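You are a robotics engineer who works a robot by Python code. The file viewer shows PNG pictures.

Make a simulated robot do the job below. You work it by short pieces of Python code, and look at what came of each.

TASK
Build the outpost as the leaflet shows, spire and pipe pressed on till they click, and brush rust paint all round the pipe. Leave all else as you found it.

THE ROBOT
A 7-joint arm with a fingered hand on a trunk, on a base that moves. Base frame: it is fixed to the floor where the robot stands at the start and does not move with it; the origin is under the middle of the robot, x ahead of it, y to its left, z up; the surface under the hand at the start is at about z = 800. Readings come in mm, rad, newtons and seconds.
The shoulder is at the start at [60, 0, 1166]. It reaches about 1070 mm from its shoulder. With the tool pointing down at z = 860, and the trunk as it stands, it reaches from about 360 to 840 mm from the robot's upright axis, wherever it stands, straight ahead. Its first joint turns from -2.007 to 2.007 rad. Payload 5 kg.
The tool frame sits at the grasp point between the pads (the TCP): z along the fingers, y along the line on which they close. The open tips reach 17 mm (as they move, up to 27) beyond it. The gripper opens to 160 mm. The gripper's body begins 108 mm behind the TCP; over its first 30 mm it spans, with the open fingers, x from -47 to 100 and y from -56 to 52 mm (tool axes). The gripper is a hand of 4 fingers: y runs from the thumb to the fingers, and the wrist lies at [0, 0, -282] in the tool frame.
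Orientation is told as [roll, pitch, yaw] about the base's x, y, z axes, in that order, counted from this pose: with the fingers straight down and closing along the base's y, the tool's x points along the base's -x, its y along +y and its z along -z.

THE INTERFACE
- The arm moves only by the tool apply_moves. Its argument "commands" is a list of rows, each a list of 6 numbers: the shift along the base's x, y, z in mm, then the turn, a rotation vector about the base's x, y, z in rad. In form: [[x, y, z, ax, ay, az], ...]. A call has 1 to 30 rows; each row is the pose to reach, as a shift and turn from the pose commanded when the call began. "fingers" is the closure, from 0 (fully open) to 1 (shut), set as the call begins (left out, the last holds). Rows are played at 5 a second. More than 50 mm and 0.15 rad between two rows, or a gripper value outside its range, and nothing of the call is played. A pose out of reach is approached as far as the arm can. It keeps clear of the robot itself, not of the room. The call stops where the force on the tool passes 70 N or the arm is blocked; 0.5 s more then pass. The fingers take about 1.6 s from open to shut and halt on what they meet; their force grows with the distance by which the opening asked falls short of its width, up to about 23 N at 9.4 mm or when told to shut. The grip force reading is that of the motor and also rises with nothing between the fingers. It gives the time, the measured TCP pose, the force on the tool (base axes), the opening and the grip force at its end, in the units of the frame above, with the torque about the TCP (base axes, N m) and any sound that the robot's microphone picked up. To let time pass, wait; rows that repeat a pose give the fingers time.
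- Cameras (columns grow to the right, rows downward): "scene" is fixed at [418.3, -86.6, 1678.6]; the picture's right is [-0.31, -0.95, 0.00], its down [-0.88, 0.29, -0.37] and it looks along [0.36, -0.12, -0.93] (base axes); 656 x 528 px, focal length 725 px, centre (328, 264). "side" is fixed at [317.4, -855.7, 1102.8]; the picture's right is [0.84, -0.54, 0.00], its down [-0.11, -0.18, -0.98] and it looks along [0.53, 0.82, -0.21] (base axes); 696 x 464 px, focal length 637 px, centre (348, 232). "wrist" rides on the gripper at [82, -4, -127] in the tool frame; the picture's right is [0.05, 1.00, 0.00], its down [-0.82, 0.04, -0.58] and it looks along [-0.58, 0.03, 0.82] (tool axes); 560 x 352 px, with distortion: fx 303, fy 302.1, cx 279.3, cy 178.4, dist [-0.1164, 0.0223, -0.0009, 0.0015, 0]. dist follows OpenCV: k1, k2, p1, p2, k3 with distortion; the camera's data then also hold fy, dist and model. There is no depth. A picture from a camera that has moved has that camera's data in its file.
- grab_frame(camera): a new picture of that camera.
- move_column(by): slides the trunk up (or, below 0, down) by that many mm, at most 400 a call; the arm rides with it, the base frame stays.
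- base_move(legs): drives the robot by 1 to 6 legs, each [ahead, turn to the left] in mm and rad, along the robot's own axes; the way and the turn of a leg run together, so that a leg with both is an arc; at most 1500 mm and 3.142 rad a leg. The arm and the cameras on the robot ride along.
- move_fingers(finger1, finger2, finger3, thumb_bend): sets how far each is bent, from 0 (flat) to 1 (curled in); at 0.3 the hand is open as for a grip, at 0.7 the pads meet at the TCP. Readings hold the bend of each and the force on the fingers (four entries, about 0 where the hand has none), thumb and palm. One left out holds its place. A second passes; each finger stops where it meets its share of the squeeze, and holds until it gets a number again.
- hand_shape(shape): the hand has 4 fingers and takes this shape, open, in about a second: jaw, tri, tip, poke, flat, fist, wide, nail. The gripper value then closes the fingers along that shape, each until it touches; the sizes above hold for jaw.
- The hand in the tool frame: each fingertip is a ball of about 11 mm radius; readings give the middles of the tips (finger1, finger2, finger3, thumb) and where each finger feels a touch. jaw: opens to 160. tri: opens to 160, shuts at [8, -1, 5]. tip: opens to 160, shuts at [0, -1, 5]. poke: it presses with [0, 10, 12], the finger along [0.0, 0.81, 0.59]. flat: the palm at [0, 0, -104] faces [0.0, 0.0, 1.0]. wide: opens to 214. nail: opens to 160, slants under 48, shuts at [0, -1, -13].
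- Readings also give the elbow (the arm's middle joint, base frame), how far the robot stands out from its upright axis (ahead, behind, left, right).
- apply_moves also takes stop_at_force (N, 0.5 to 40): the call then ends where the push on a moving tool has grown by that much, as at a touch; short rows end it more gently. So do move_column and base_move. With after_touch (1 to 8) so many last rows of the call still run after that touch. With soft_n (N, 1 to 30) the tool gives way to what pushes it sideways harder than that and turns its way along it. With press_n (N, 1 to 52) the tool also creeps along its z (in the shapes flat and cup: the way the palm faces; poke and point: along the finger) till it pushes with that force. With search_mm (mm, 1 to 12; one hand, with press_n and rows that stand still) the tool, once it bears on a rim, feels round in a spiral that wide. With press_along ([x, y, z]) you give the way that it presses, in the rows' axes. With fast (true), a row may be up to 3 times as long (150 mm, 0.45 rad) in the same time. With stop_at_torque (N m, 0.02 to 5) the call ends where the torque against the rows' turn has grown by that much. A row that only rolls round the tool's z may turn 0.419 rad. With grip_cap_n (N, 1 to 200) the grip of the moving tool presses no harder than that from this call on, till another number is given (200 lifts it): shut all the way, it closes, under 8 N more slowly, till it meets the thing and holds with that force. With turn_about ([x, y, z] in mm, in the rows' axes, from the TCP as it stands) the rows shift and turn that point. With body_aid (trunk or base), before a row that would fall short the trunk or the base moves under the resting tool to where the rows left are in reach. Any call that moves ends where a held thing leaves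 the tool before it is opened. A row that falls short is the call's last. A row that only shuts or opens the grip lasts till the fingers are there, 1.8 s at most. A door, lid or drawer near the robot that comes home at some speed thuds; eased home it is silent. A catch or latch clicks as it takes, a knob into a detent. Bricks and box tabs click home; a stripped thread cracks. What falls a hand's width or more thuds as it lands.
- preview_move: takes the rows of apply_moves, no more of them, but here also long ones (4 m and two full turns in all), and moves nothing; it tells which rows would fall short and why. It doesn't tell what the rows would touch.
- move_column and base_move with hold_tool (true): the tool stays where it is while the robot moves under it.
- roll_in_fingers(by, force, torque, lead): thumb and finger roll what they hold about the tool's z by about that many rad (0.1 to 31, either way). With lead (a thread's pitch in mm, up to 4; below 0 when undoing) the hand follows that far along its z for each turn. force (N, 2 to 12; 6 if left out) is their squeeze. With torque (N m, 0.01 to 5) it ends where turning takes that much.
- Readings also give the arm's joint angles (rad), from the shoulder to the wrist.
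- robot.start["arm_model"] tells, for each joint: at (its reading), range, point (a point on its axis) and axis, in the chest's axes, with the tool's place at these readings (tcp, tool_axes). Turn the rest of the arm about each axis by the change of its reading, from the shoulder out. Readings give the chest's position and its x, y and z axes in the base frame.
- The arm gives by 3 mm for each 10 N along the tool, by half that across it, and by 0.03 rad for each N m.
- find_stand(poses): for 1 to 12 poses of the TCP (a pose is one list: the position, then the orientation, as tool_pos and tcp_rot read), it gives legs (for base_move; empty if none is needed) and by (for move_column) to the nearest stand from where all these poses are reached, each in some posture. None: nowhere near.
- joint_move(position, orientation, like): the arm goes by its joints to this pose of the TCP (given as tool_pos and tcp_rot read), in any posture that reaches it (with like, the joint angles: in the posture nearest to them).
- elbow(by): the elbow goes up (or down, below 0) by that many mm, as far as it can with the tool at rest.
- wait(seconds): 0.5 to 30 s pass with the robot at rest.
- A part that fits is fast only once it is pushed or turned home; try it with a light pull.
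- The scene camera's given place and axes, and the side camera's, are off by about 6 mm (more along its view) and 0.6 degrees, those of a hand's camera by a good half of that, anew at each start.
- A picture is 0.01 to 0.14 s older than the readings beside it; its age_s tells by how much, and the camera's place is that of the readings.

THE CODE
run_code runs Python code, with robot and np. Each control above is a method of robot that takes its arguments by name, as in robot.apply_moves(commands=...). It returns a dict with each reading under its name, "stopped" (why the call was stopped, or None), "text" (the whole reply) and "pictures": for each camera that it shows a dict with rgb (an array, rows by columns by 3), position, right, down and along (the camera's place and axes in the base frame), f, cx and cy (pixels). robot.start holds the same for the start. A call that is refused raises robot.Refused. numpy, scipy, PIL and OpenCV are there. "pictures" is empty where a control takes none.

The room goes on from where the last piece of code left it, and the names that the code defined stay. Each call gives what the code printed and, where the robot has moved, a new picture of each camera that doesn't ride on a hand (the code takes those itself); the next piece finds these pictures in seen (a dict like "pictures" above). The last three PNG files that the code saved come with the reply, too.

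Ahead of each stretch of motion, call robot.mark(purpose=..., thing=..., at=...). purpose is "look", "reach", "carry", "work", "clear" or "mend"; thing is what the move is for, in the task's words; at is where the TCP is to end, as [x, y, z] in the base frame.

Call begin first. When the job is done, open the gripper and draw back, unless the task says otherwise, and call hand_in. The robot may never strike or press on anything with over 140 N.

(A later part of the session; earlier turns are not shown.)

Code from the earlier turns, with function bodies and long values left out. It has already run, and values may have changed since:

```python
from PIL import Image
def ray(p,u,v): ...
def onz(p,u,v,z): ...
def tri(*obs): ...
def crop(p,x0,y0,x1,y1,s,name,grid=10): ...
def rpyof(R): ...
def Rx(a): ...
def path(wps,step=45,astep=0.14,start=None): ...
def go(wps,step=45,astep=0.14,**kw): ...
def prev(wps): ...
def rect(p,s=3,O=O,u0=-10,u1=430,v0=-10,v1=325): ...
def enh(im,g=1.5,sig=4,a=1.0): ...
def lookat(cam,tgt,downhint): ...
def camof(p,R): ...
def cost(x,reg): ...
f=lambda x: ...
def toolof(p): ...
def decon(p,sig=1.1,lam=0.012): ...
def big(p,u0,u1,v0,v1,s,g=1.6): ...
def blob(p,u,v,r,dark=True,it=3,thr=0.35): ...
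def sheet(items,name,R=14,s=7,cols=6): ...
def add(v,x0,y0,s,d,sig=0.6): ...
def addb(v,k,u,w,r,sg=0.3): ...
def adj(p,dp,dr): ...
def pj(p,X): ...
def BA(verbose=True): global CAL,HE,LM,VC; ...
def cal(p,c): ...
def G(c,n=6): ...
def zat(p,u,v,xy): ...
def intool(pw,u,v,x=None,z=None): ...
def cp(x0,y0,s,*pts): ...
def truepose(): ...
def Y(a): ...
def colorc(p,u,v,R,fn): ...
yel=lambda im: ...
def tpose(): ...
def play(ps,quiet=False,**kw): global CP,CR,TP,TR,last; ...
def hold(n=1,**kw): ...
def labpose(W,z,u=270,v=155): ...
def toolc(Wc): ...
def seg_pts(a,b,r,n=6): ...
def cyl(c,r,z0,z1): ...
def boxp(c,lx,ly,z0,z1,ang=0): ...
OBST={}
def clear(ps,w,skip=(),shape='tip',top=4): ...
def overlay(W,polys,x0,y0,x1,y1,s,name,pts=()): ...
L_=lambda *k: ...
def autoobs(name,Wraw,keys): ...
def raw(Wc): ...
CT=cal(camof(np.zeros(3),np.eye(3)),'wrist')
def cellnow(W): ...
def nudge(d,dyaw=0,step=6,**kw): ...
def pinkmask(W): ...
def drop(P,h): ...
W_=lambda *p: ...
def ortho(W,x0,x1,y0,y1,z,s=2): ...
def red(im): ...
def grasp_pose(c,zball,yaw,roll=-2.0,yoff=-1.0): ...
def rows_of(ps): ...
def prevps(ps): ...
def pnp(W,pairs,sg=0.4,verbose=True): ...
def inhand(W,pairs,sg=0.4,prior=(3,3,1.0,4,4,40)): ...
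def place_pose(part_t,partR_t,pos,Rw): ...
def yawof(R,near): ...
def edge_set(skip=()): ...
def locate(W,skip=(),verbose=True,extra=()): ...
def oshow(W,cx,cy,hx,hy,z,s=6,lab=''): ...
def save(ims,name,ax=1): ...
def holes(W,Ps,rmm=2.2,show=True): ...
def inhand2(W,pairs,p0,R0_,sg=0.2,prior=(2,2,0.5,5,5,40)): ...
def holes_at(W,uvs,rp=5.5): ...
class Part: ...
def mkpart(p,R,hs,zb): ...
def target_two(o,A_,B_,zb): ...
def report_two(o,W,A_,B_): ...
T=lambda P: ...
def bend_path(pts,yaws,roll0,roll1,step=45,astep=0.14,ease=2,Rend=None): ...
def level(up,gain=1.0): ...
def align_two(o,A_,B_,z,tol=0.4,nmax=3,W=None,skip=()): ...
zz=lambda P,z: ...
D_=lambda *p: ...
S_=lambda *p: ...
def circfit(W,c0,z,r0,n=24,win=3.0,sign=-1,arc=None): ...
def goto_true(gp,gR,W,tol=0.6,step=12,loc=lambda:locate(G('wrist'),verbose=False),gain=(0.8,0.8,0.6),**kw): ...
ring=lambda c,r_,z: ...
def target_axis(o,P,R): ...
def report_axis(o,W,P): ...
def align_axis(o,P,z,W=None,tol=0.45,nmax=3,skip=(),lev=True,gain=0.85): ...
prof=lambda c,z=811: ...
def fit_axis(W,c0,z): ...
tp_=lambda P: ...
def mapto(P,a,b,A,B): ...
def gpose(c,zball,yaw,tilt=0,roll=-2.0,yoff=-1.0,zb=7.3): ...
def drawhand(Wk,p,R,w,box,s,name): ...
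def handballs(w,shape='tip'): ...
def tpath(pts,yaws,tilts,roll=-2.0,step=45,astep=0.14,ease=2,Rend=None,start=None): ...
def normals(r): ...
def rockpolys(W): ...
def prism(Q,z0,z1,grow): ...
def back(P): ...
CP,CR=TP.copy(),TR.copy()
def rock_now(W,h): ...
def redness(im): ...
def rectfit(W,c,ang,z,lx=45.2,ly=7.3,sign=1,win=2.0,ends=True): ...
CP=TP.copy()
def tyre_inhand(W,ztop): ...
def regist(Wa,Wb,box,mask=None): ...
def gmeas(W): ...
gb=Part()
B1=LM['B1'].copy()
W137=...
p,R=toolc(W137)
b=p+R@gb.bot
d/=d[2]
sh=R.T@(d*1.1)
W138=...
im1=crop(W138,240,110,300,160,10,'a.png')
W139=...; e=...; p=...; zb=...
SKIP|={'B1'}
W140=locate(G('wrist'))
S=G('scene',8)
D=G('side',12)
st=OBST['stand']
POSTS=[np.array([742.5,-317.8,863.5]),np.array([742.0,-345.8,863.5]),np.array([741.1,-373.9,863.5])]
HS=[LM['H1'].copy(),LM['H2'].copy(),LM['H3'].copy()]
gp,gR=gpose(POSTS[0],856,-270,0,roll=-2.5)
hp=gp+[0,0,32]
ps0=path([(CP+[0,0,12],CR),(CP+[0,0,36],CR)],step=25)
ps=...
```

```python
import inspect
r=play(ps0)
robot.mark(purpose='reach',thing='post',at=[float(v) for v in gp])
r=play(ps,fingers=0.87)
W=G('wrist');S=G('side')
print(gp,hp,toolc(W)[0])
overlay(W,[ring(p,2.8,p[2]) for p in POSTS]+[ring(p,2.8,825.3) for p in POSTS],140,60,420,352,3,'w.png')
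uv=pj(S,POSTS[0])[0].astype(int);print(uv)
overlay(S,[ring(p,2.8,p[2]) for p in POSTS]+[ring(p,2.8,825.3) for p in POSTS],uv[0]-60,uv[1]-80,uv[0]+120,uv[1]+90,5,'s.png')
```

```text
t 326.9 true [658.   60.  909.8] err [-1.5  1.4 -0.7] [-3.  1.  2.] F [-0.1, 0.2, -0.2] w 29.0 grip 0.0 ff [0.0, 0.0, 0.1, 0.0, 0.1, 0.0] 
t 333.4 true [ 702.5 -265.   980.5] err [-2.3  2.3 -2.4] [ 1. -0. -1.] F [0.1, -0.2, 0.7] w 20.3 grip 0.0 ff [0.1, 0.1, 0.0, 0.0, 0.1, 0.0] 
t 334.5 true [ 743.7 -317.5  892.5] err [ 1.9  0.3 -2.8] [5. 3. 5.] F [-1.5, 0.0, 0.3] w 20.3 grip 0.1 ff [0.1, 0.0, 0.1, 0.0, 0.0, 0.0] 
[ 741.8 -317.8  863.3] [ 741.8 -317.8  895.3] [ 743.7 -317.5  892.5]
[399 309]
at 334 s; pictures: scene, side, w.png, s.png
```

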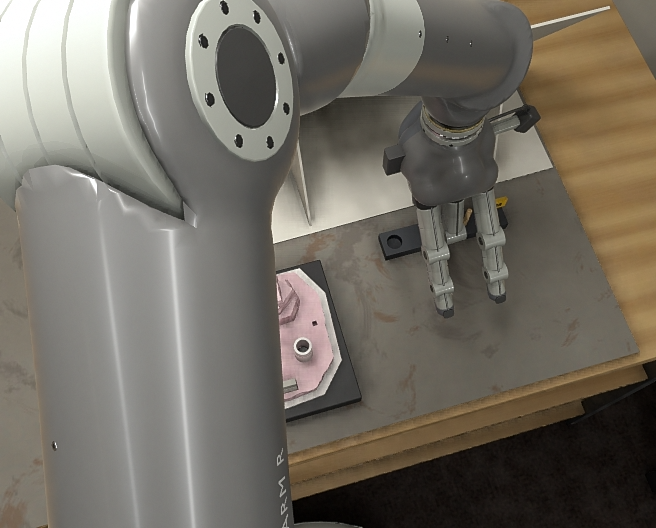

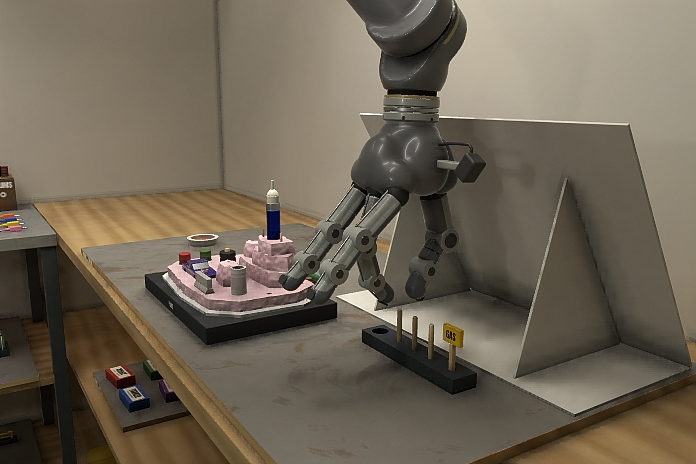

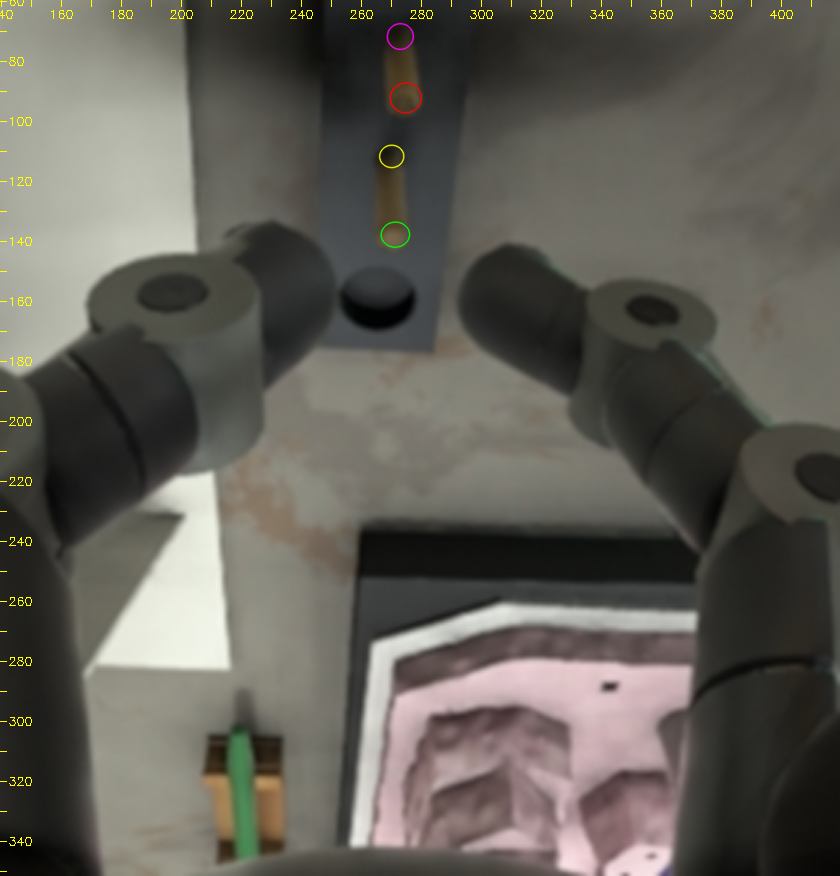

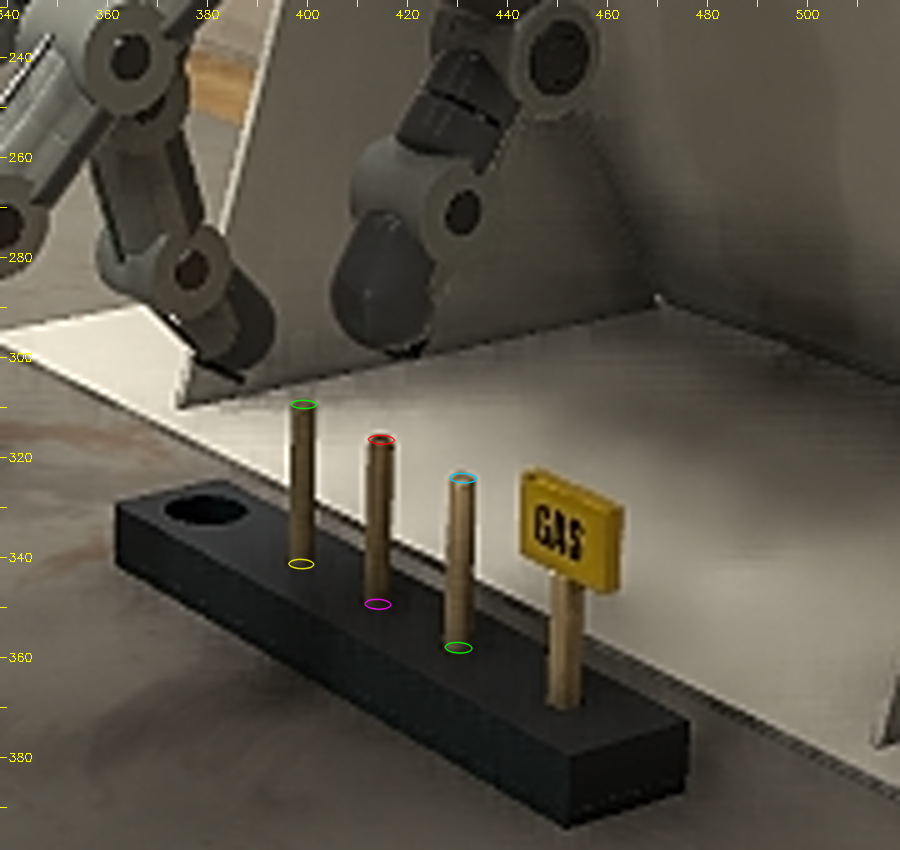

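```python
print(last['fingertips'])
r=go([(gp+[-1.0,-0.2,1.2],gR)],step=14)
ft=np.array(r['fingertips']);B=TP+ft@TR.T;print(B[[1,3]],B[[1,3]].mean(0))
W=G('wrist');S=G('side')
overlay(W,[ring(p,2.8,p[2]) for p in POSTS]+[ring(p,2.8,825.3) for p in POSTS],200,80,360,220,5,'w.png')
overlay(S,[ring(p,2.8,p[2]) for p in POSTS]+[ring(p,2.8,825.3) for p in POSTS],350,270,470,380,6,'s.png')
```

```text
[[30.1, 123.5, -14.7], [-0.2, 21.1, 6.1], [-30.4, 123.6, -12.7], [0.1, -23.1, 4.1]]
t 335.5 true [ 740.7 -316.9  863.6] err [-0.1  1.1 -0.9] [ 2. -0. -5.] F [-0.6, -1.1, 0.0] w 20.3 grip 0.2 ff [0.1, 0.0, 0.0, 0.0, 0.0, 0.1] 
[[ 719.4 -316.6  858.5]
 [ 763.6 -317.1  858.5]] [ 741.5 -316.8  858.5]
at 335 s; pictures: scene, side, w.png, s.png
```

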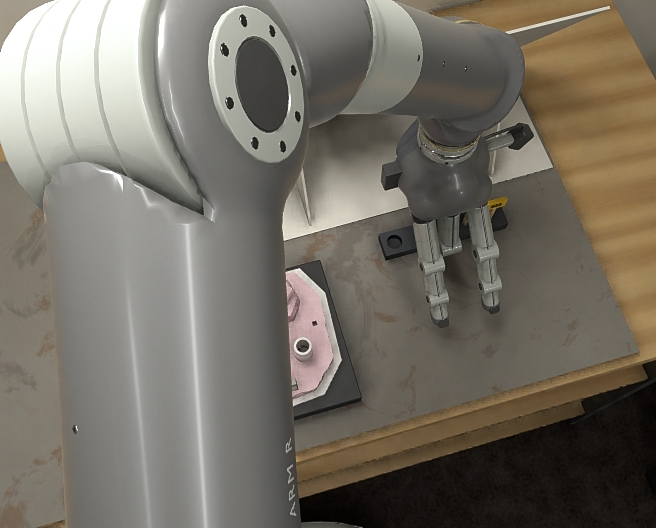

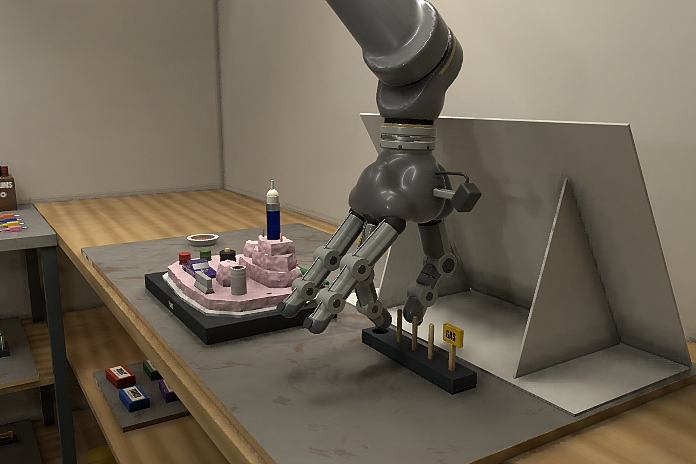

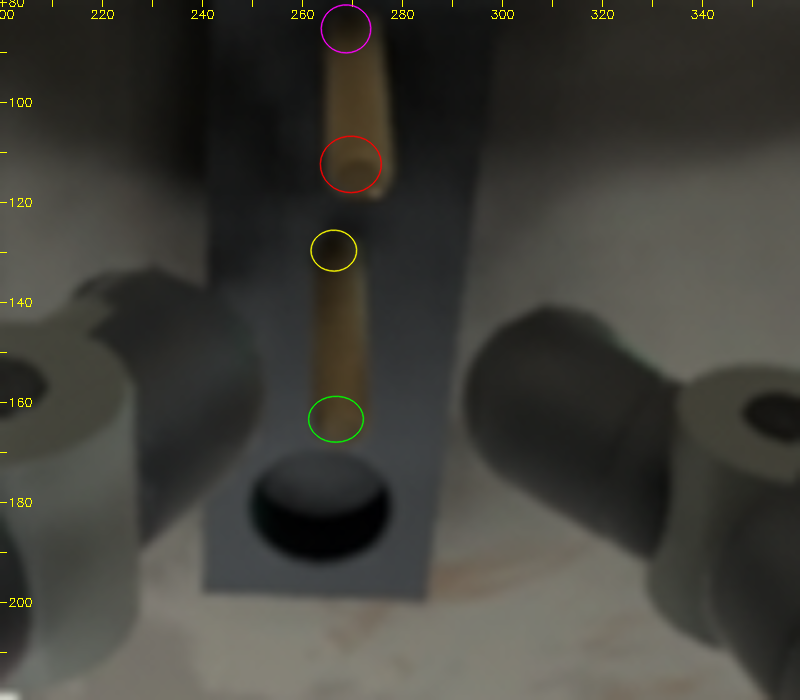

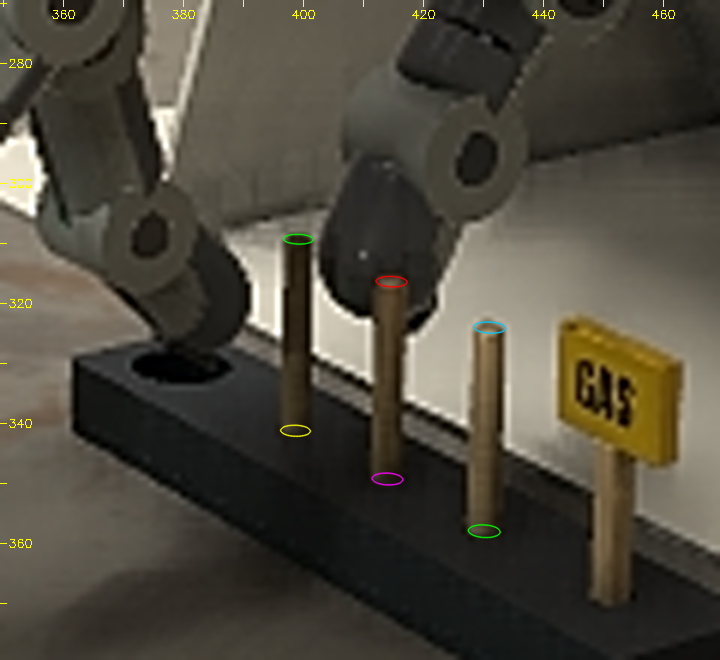

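```python
r=hold(1,fingers=1.0,grip_cap_n=14);normals(r);print(r['fingertips'])
W=G('wrist');S=G('side');Wg=W
overlay(W,[ring(p,2.8,p[2]) for p in POSTS]+[ring(p,2.8,825.3) for p in POSTS],200,80,360,220,5,'w.png')
overlay(S,[ring(p,2.8,p[2]) for p in POSTS]+[ring(p,2.8,825.3) for p in POSTS],350,270,470,380,6,'s.png')
```

```text
t 337.0 true [ 741.2 -316.9  863.4] err [ 0.4  1.1 -1.1] [ 2. -1. -4.] F [0.8, -0.1, 0.6] w 3.2 grip 14.2 ff [0.1, 12.1, 0.0, 0.0, 12.5, 0.0] 
   >> mean force: [0.19, -0.06, 0.27]
   >> touch: [-, [1.9, 5.4, 4.6], -, [2.2, -0.9, 5.5]]
n [ 1.  -0.3  0.1] len 7.4 az -15 el 5
n [-0.9 -0.2 -0.2] len 10.5 az -167 el -15
[[29.8, 113.8, -7.0], [0.0, 12.5, 5.6], [-29.5, 112.2, -5.0], [-0.1, -10.7, 2.4]]
at 337 s; pictures: scene, side, w.png, s.png
```

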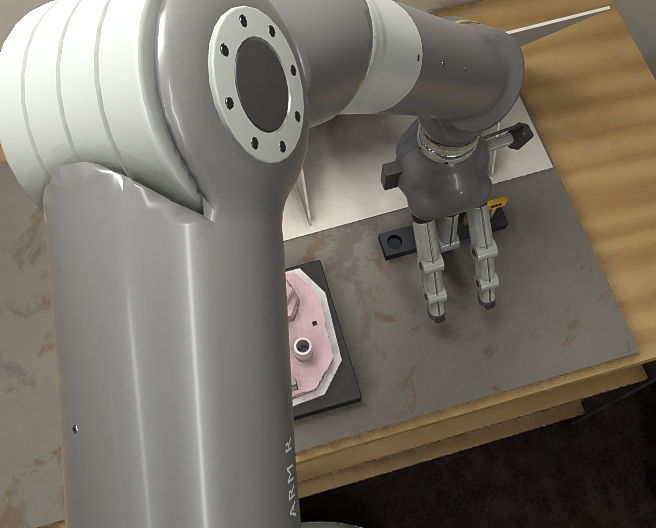

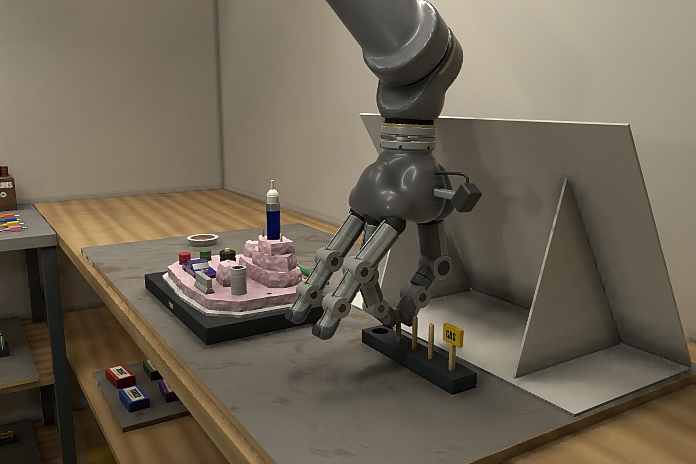

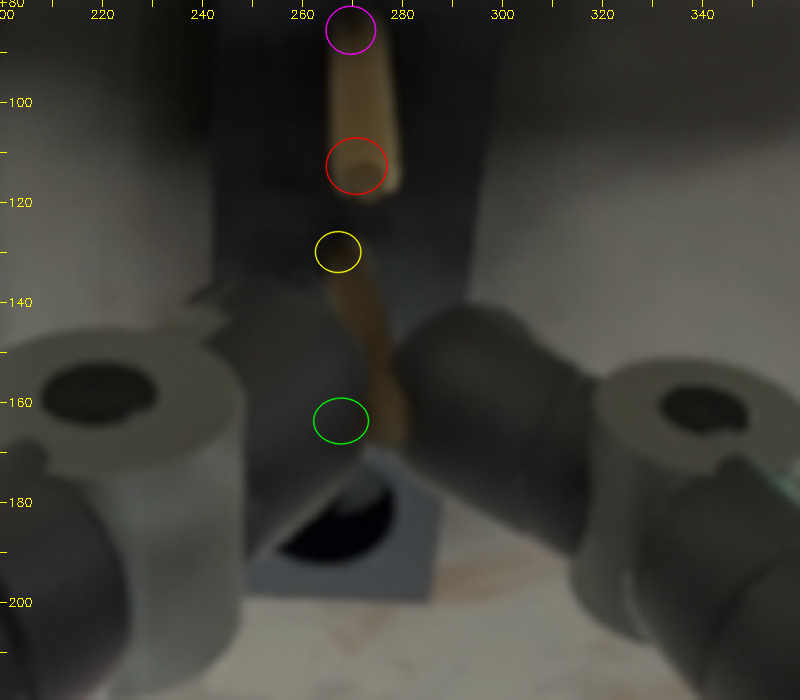

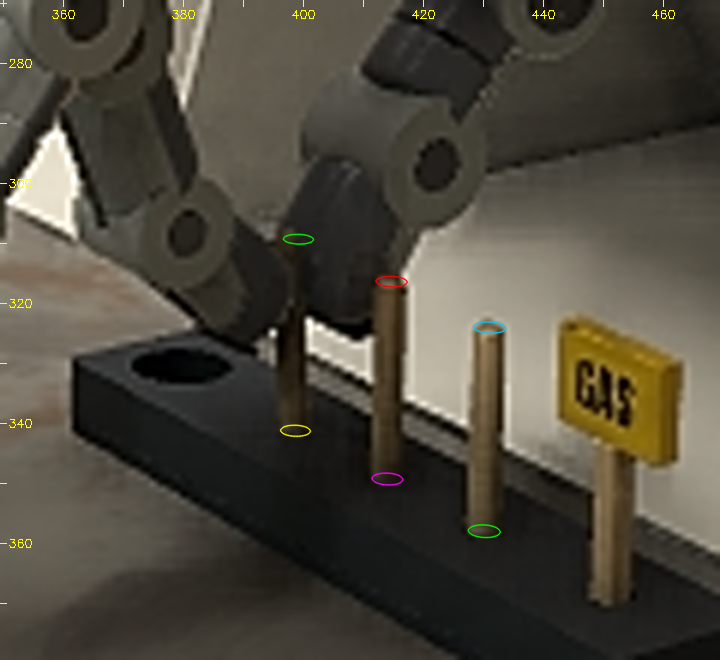

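```python
robot.mark(purpose='carry',thing='post',at=[699.3,59.4,890.0])
p0=CP.copy()
r=go([(p0+[-1.3,0,14],CR),(p0+[-4,0,42],CR)],step=10);normals(r);print(r['fingertips'])
W=G('wrist');S=G('side')
crop(W,220,90,330,200,7,'w.png')
overlay(S,[ring(p,2.8,p[2]) for p in POSTS]+[ring(p,2.8,825.3) for p in POSTS],360,250,440,350,9,'s.png')
```

```text
t 338.4 true [ 735.3 -316.5  905.4] err [-1.5  1.5 -1.1] [ 3. -2. -4.] F [-0.5, -0.8, 0.8] w 3.2 grip 13.8 ff [0.0, 11.8, 0.1, 0.0, 11.8, 0.1] 
   >> touch: [-, [1.9, 4.8, 4.7], -, [1.9, -0.9, 4.9]]
n [ 1.  -0.2  0.1] len 8.0 az -14 el 4
n [-1.  -0.2 -0. ] len 9.8 az -170 el -2
[[30.1, 93.8, 5.0], [0.0, 12.5, 5.6], [-30.2, 95.0, 5.2], [0.1, -10.5, 4.1]]
at 338 s; pictures: scene, side, w.png, s.png
```

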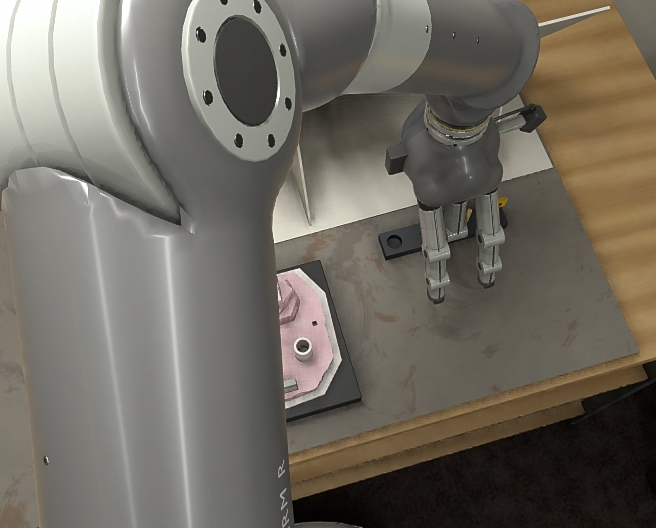

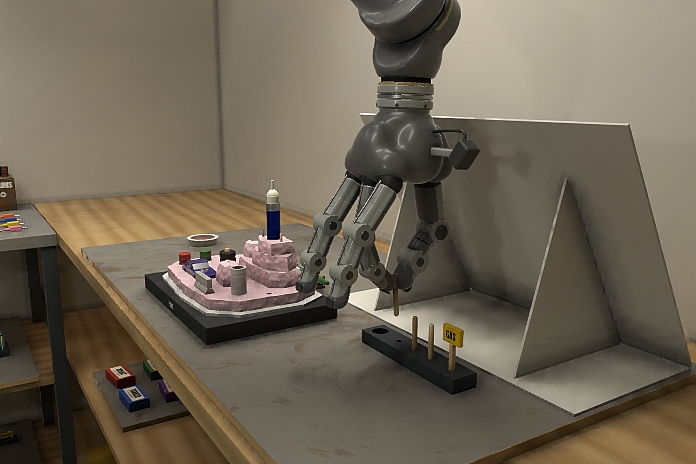

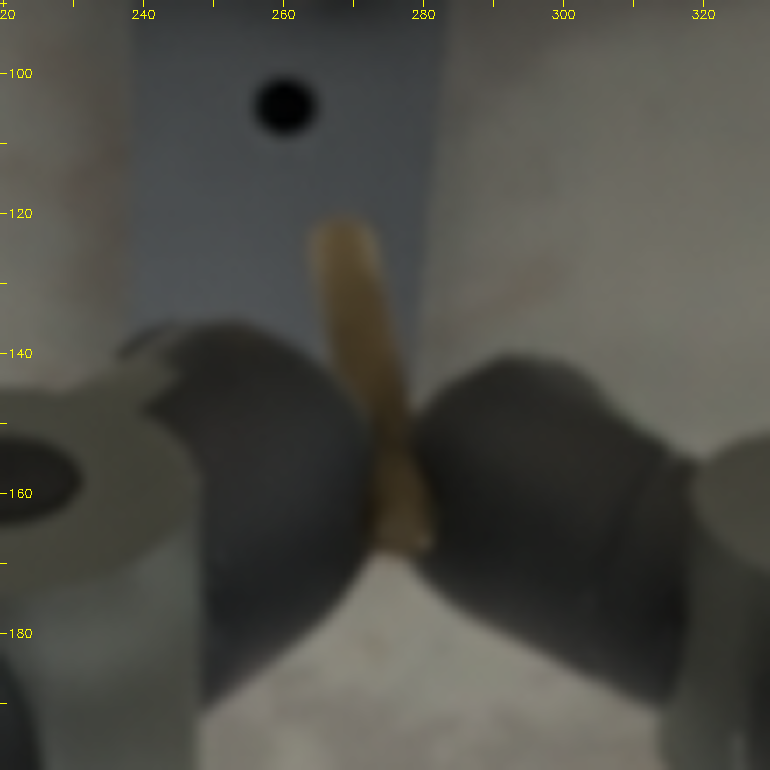

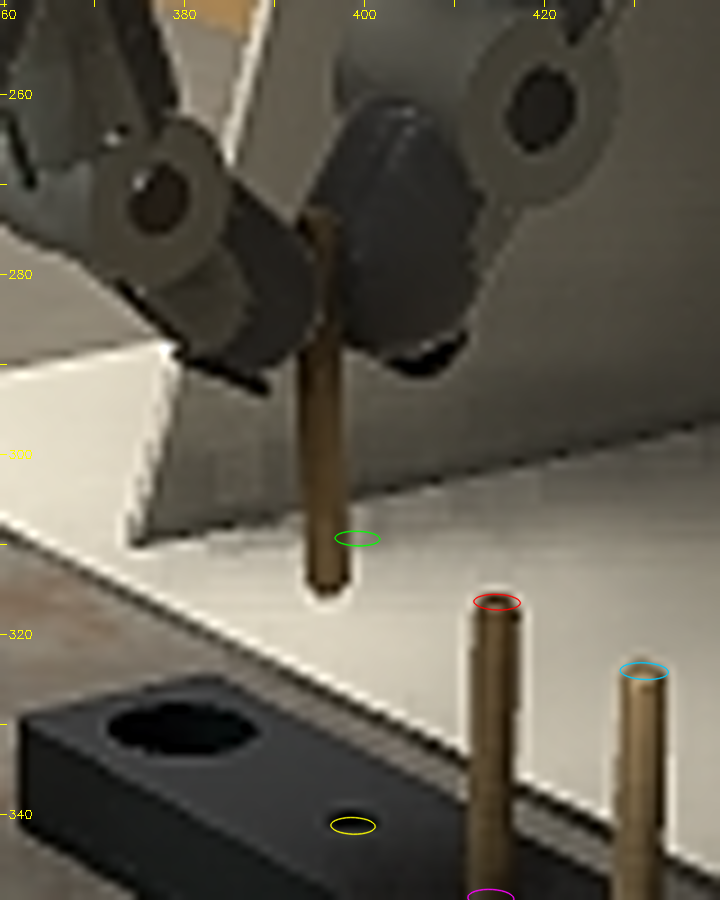

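```python
hb=holes_at(W,[(260,104.8)])[0];print(hb,pj(W,[742.5,-317.8,825.3]),onz(W,*hb,825.3))
Wp=pnp(W,[([742.5,-317.8,825.3],hb)])
t_,e1=tri((Wp,276.5,163.6),(S,394.3,273.3));b_,e2=tri((Wp,268.5,124.3),(S,396.0,314.9));print(t_,e1,b_,e2,np.linalg.norm(t_-b_),(t_-b_)/np.linalg.norm(t_-b_))
p,R=toolc(Wp);o=Part();o.top=R.T@(t_-p);o.bot=R.T@(b_-p);print(o.top,o.bot,p)
overlay(Wp,[ring(t_,2.8,t_[2]),ring(b_,2.8,b_[2])],240,100,310,180,9,'w.png')
overlay(S,[ring(t_,2.8,t_[2]),ring(b_,2.8,b_[2])],370,260,420,330,12,'s.png')
```

```text
(260.3122141284093, 104.71974702128863) [[258.6 102.9]] [ 741.2 -316.4  825.3]
pnp [ 1.1 -0.9 -0.5] [[-0.1, -0.2]]
[ 733.3 -320.   907.5] [0.1 0.1] [ 737.1 -318.4  858.3] [0.5 0.5] 49.38095644889541 [-0.1 -0.   1. ]
[ 2.6  3.3 -2.5] [ 1.  -2.6 46.5] [ 736.4 -317.5  904.9]
at 338 s; pictures: w.png, s.png
```

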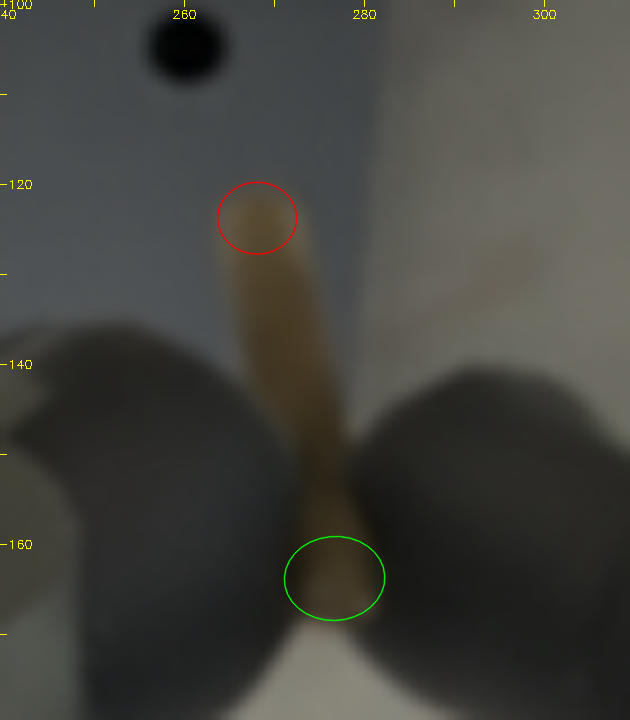

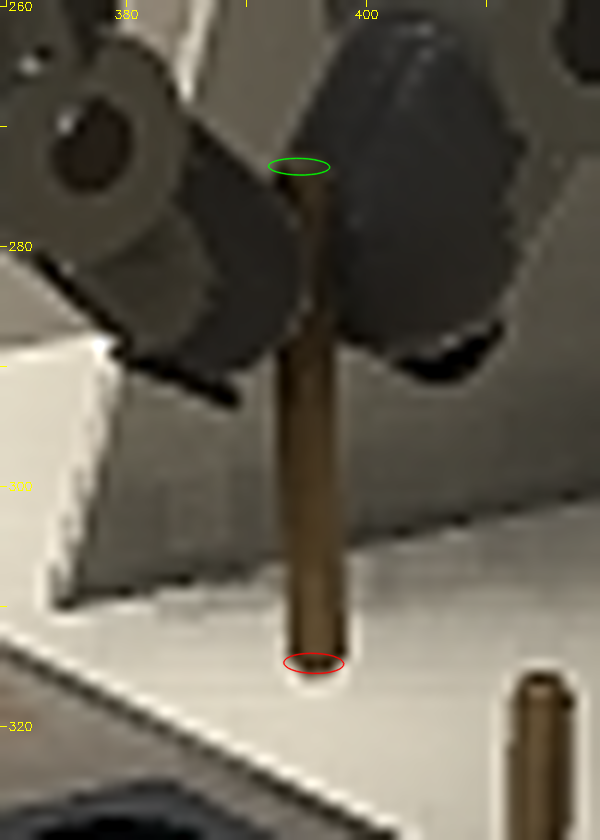

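```python
OBST.pop('post1',None)
def heldclear(ps,o,r_=3,skip=()):
    from scipy.spatial import cKDTree
    L=np.linspace(o.top,o.bot,10);P=np.concatenate([p+L@R.T for p,R in ps])
    print('held',[(k,round(v,1)) for k,v in sorted({k:cKDTree(ob).query(P)[0].min()-r_ for k,ob in OBST.items() if k not in skip}.items(),key=lambda kv:kv[1])[:4]])
def dense(ps,n=4):
    return path(ps,step=10,astep=0.05)
for yaw in (-270,-255):
    pT,RT=target_axis(o,HS[0]+[0,0,9],Y(yaw))
    pI,RI=target_axis(o,HS[0]+[0,0,-20],Y(yaw))
    print(yaw,pT,rpyof(RT));clear([(pT,RT),(pI,RI)],3);clear([(pI,RI)],16)
pT,RT=target_axis(o,HS[0]+[0,0,9],Y(-270))
ps=tpath([(728,-290,965),(724,-200,1022),(726,-90,1028),(718,5,995),(pT[0]+2,pT[1]-6,pT[2]+35),pT],[-270]*7,[0]*7,roll=-2.5,Rend=RT,step=40)
print(len(ps));clear(dense(ps),3);heldclear(dense(ps),o);prevps(ps)
```

```text
-270 [702.2  61.9 908.1] [0.1 0.  1.6]
clearance [('foam', 8.0), ('green', 10.3), ('red', 11.5), ('car', 13.9)]
clearance [('green', 5.6), ('foam', 7.2), ('red', 11.5), ('car', 13.9)]
-255 [701.5  62.6 908.1] [0.1 0.  1.8]
clearance [('car', 5.1), ('red', 7.0), ('foam', 8.3), ('green', 9.8)]
clearance [('car', 5.1), ('green', 5.3), ('red', 7.0), ('foam', 7.4)]
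15
clearance [('tower', 23.0), ('stand', 28.6), ('green', 30.5), ('red', 34.9)]
held [('foam', 6.5), ('tower', 14.9), ('post2', 23.4), ('green', 28.2)]
every row is in reach
at 338 s; pictures: scene, side
```

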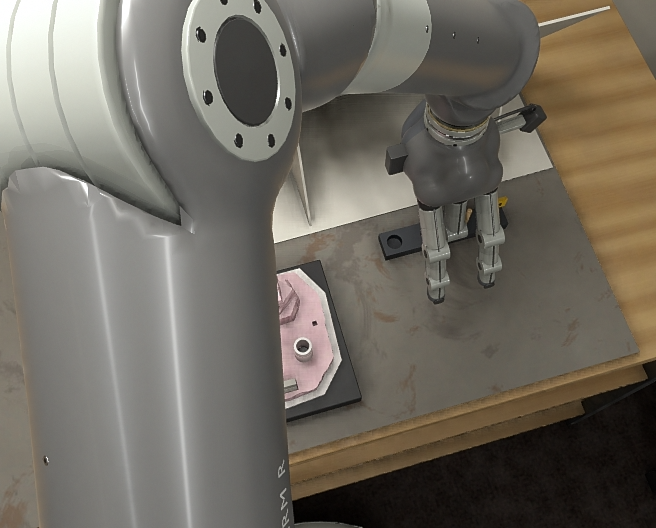

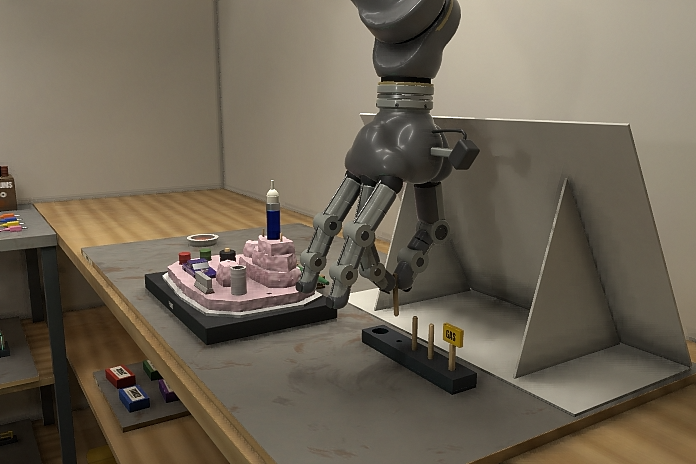

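```python
ps=tpath([(728,-290,968),(725,-200,1028),(729,-90,1036),(720,5,998),(pT[0]+2,pT[1]-6,pT[2]+35),pT+[0,0,1]],[-270]*7,[0]*7,roll=-2.5,Rend=RT,step=40)
clear(dense(ps),3);heldclear(dense(ps),o)
r=play(ps);normals(r);print(r['fingertips'])
W0=G('wrist');S=G('side');W=locate(W0)
e,zb,up=report_axis(o,W,HS[0])
def showpost(W,S,o,H,box=(220,80,330,200)):
    p,R=toolc(W);t_=p+R@o.top;b_=p+R@o.bot
    overlay(W,[ring(t_,2.8,t_[2]),ring(b_,2.8,b_[2])]+[ring(h,3.2,h[2]) for h in HS],*box,7,'w.png')
    uv=pj(S,H)[0].astype(int)
    overlay(S,[ring(t_,2.8,t_[2]),ring(b_,2.8,b_[2])]+[ring(h,3.2,h[2]) for h in HS],uv[0]-35,uv[1]-55,uv[0]+35,uv[1]+20,11,'s.png')
showpost(W,S,o,HS[0]);Image.fromarray(W['rgb']).save('full.png')
```

```text
clearance [('stand', 28.6), ('tower', 31.2), ('green', 31.4), ('red', 35.8)]
held [('foam', 7.5), ('tower', 19.5), ('post2', 23.3), ('green', 28.2)]
t 341.9 true [702.1  62.4 909.6] err [-0.1  0.5  0.5] [-3. -1.  0.] F [0.6, -0.2, 0.3] w 2.9 grip 14.4 ff [0.1, 11.6, 0.0, 0.0, 11.6, 0.0] 
   >> touch: [-, [1.6, 4.4, 5.3], -, [2.1, -1.2, 5.2]]
n [ 1.  -0.2 -0.1] len 8.3 az -11 el -4
n [-1.  -0.2 -0.1] len 10.2 az -169 el -5
[[30.1, 93.8, 5.0], [0.0, 12.5, 5.6], [-30.2, 95.0, 5.2], [0.3, -11.0, 3.0]]
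locate [ 1.5 -0.8 -0.7] [ 0.3 -0.2 -0.2] [('H1', 0.1, -0.1), ('H2', -0.1, 0.0), ('H3', 0.0, 0.0)] {}
bottom [700.8  58.9 862.4] off [-1.5  0.5] tilt [-1.  3.]
at 342 s; pictures: scene, side, w.png, s.png, full.png
```

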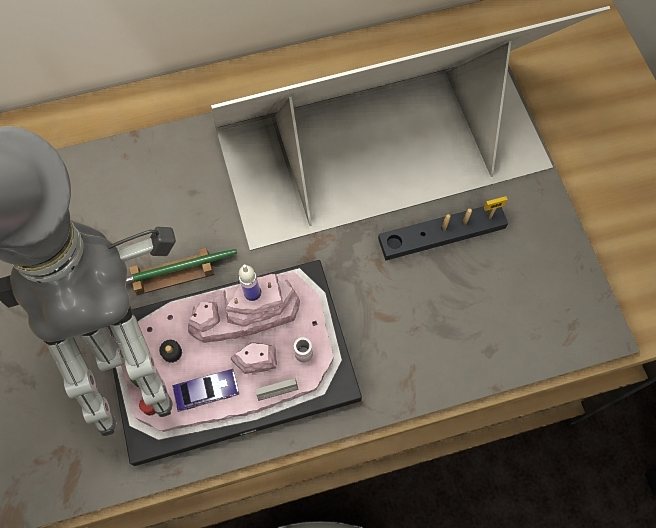

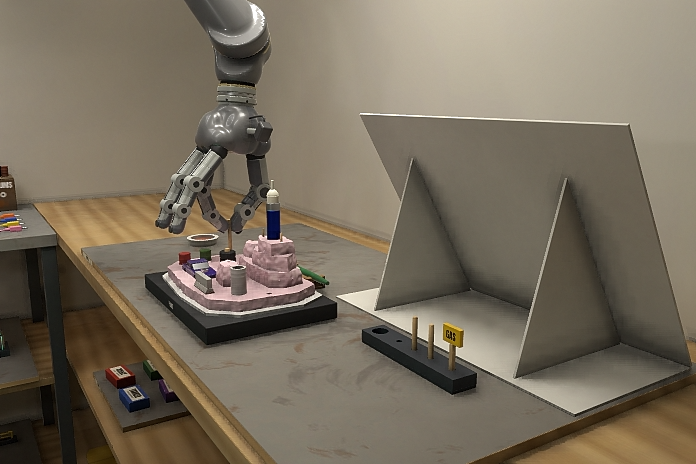

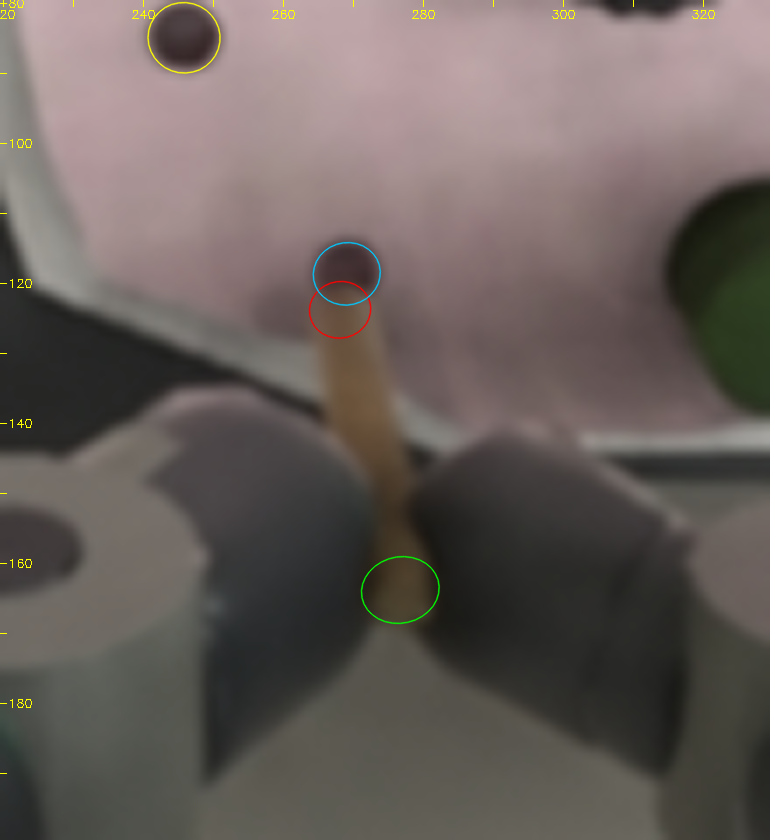

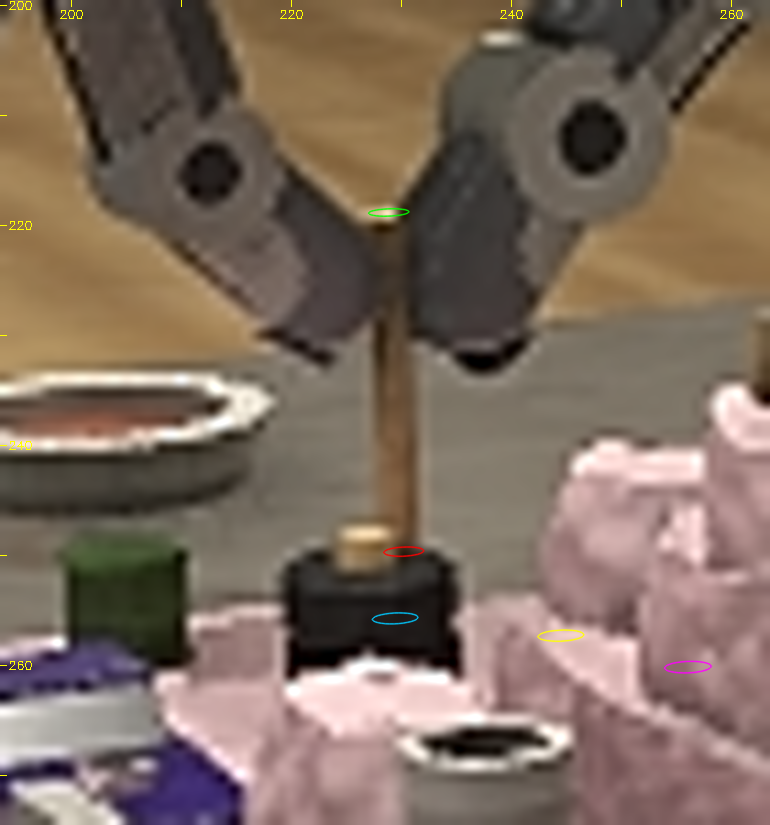

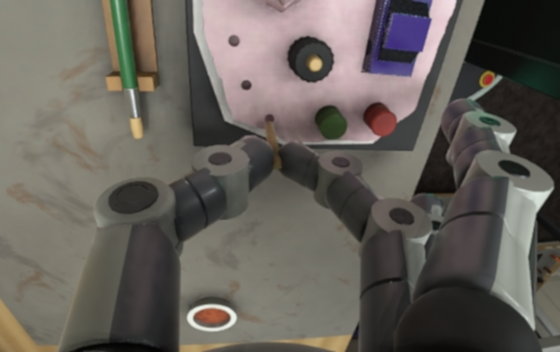

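```python
def ontoolz(u,v,z):
    o_,d=ray(CT,u,v);return o_+d*(z-o_[2])/d[2]
o.bot=ontoolz(268.7,124.0,47.0);print(o.bot)
e,zb,W=align_axis(o,HS[0],855.3,W=W,tol=0.45,nmax=2,skip=('H1',))
S=G('side');showpost(W,S,o,HS[0])
```

```text
[ 0.6 -2.2 47. ]
bottom [700.3  59.3 862. ] off [-1.   0.2] tilt [ 9. -5.]
bottom [698.7  60.1 855.2] off [ 0.6 -0.7] tilt [-1. -3.]
bottom [698.6  59.5 853.5] off [ 0.7 -0.1] tilt [-1. -2.]
at 343 s; pictures: scene, side, w.png, s.png
```

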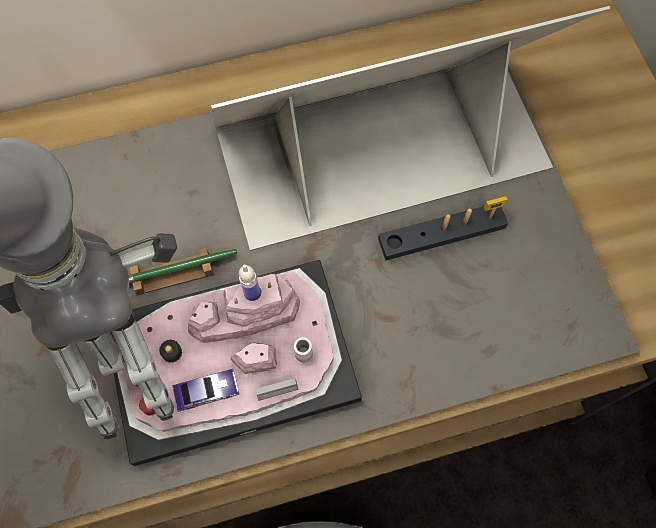

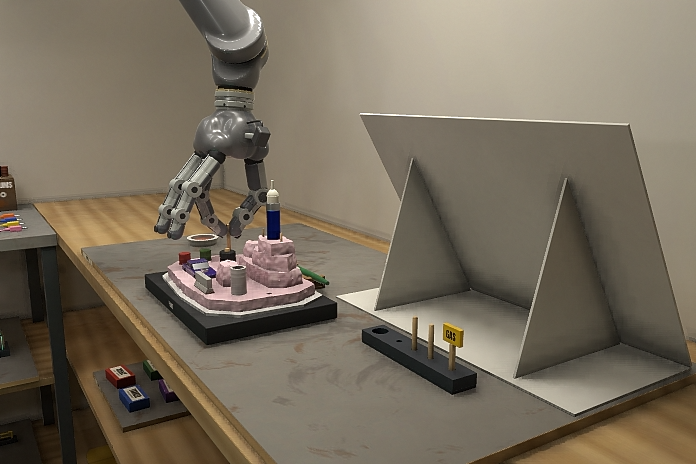

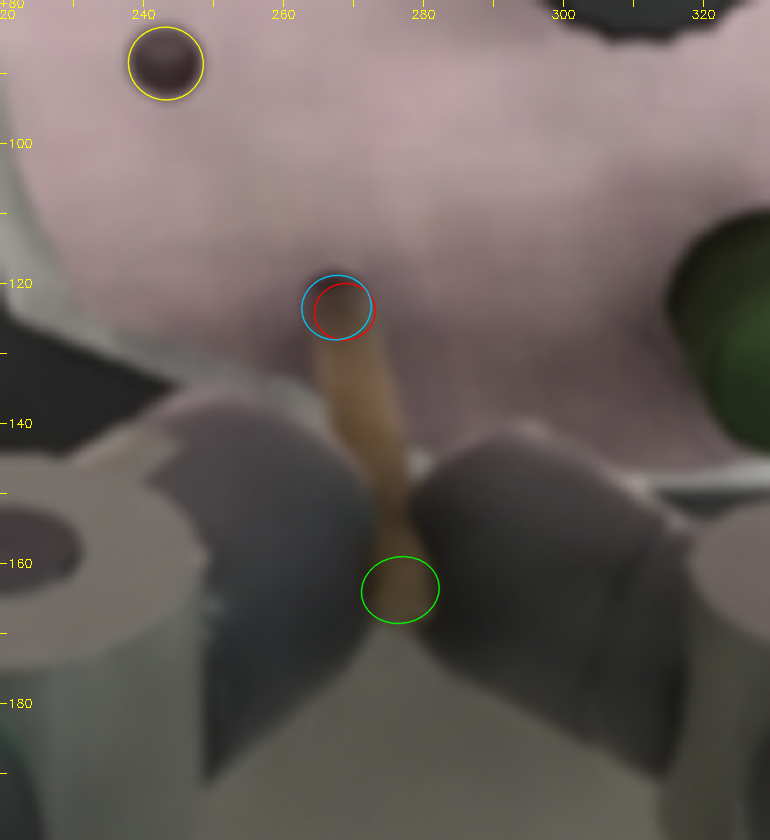

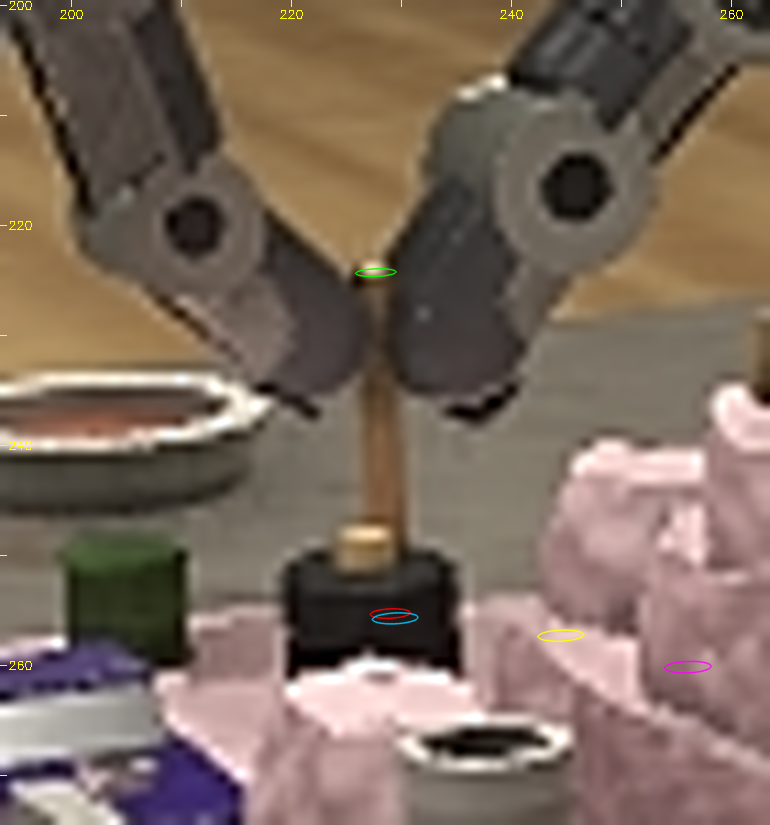

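```python
z0=TP[2];p0=CP.copy()
r=go([(p0+[0.5,0,-1.5],CR),(p0+[0.6,0,-22],CR)],step=2.5,stop_at_force=3);normals(r);print('went',z0-TP[2])
W=locate(G('wrist'),skip=('H1',));S=G('side');report_axis(o,W,HS[0]);showpost(W,S,o,HS[0])
```

```text
t 345.1 true [701.9  63.4 889. ] err [-0.   1.7 -0. ] [ 0. -2. -0.] F [-0.2, 0.6, 1.1] w 2.9 grip 13.8 ff [0.0, 12.9, 0.0, 0.0, 12.4, 0.1] STOP stopped in row 8: the force on the tool changed by as much as was aske
   >> touch: [-, [1.6, 3.9, 4.6], -, [2.1, -1.3, 3.8]]
n [ 1.  -0.2 -0. ] len 8.2 az -11 el -1
n [-1.  -0.2  0. ] len 9.9 az -170 el 2
went 12.029349465414384
locate [ 1.2 -1.  -0.5] [ 0.2 -0.3  0. ] [('H2', -0.1, -0.0), ('H3', 0.1, -0.0)] {}
bottom [700.2  60.1 841.6] off [-0.9 -0.6] tilt [-1. -3.]
at 345 s; pictures: scene, side, w.png, s.png
```

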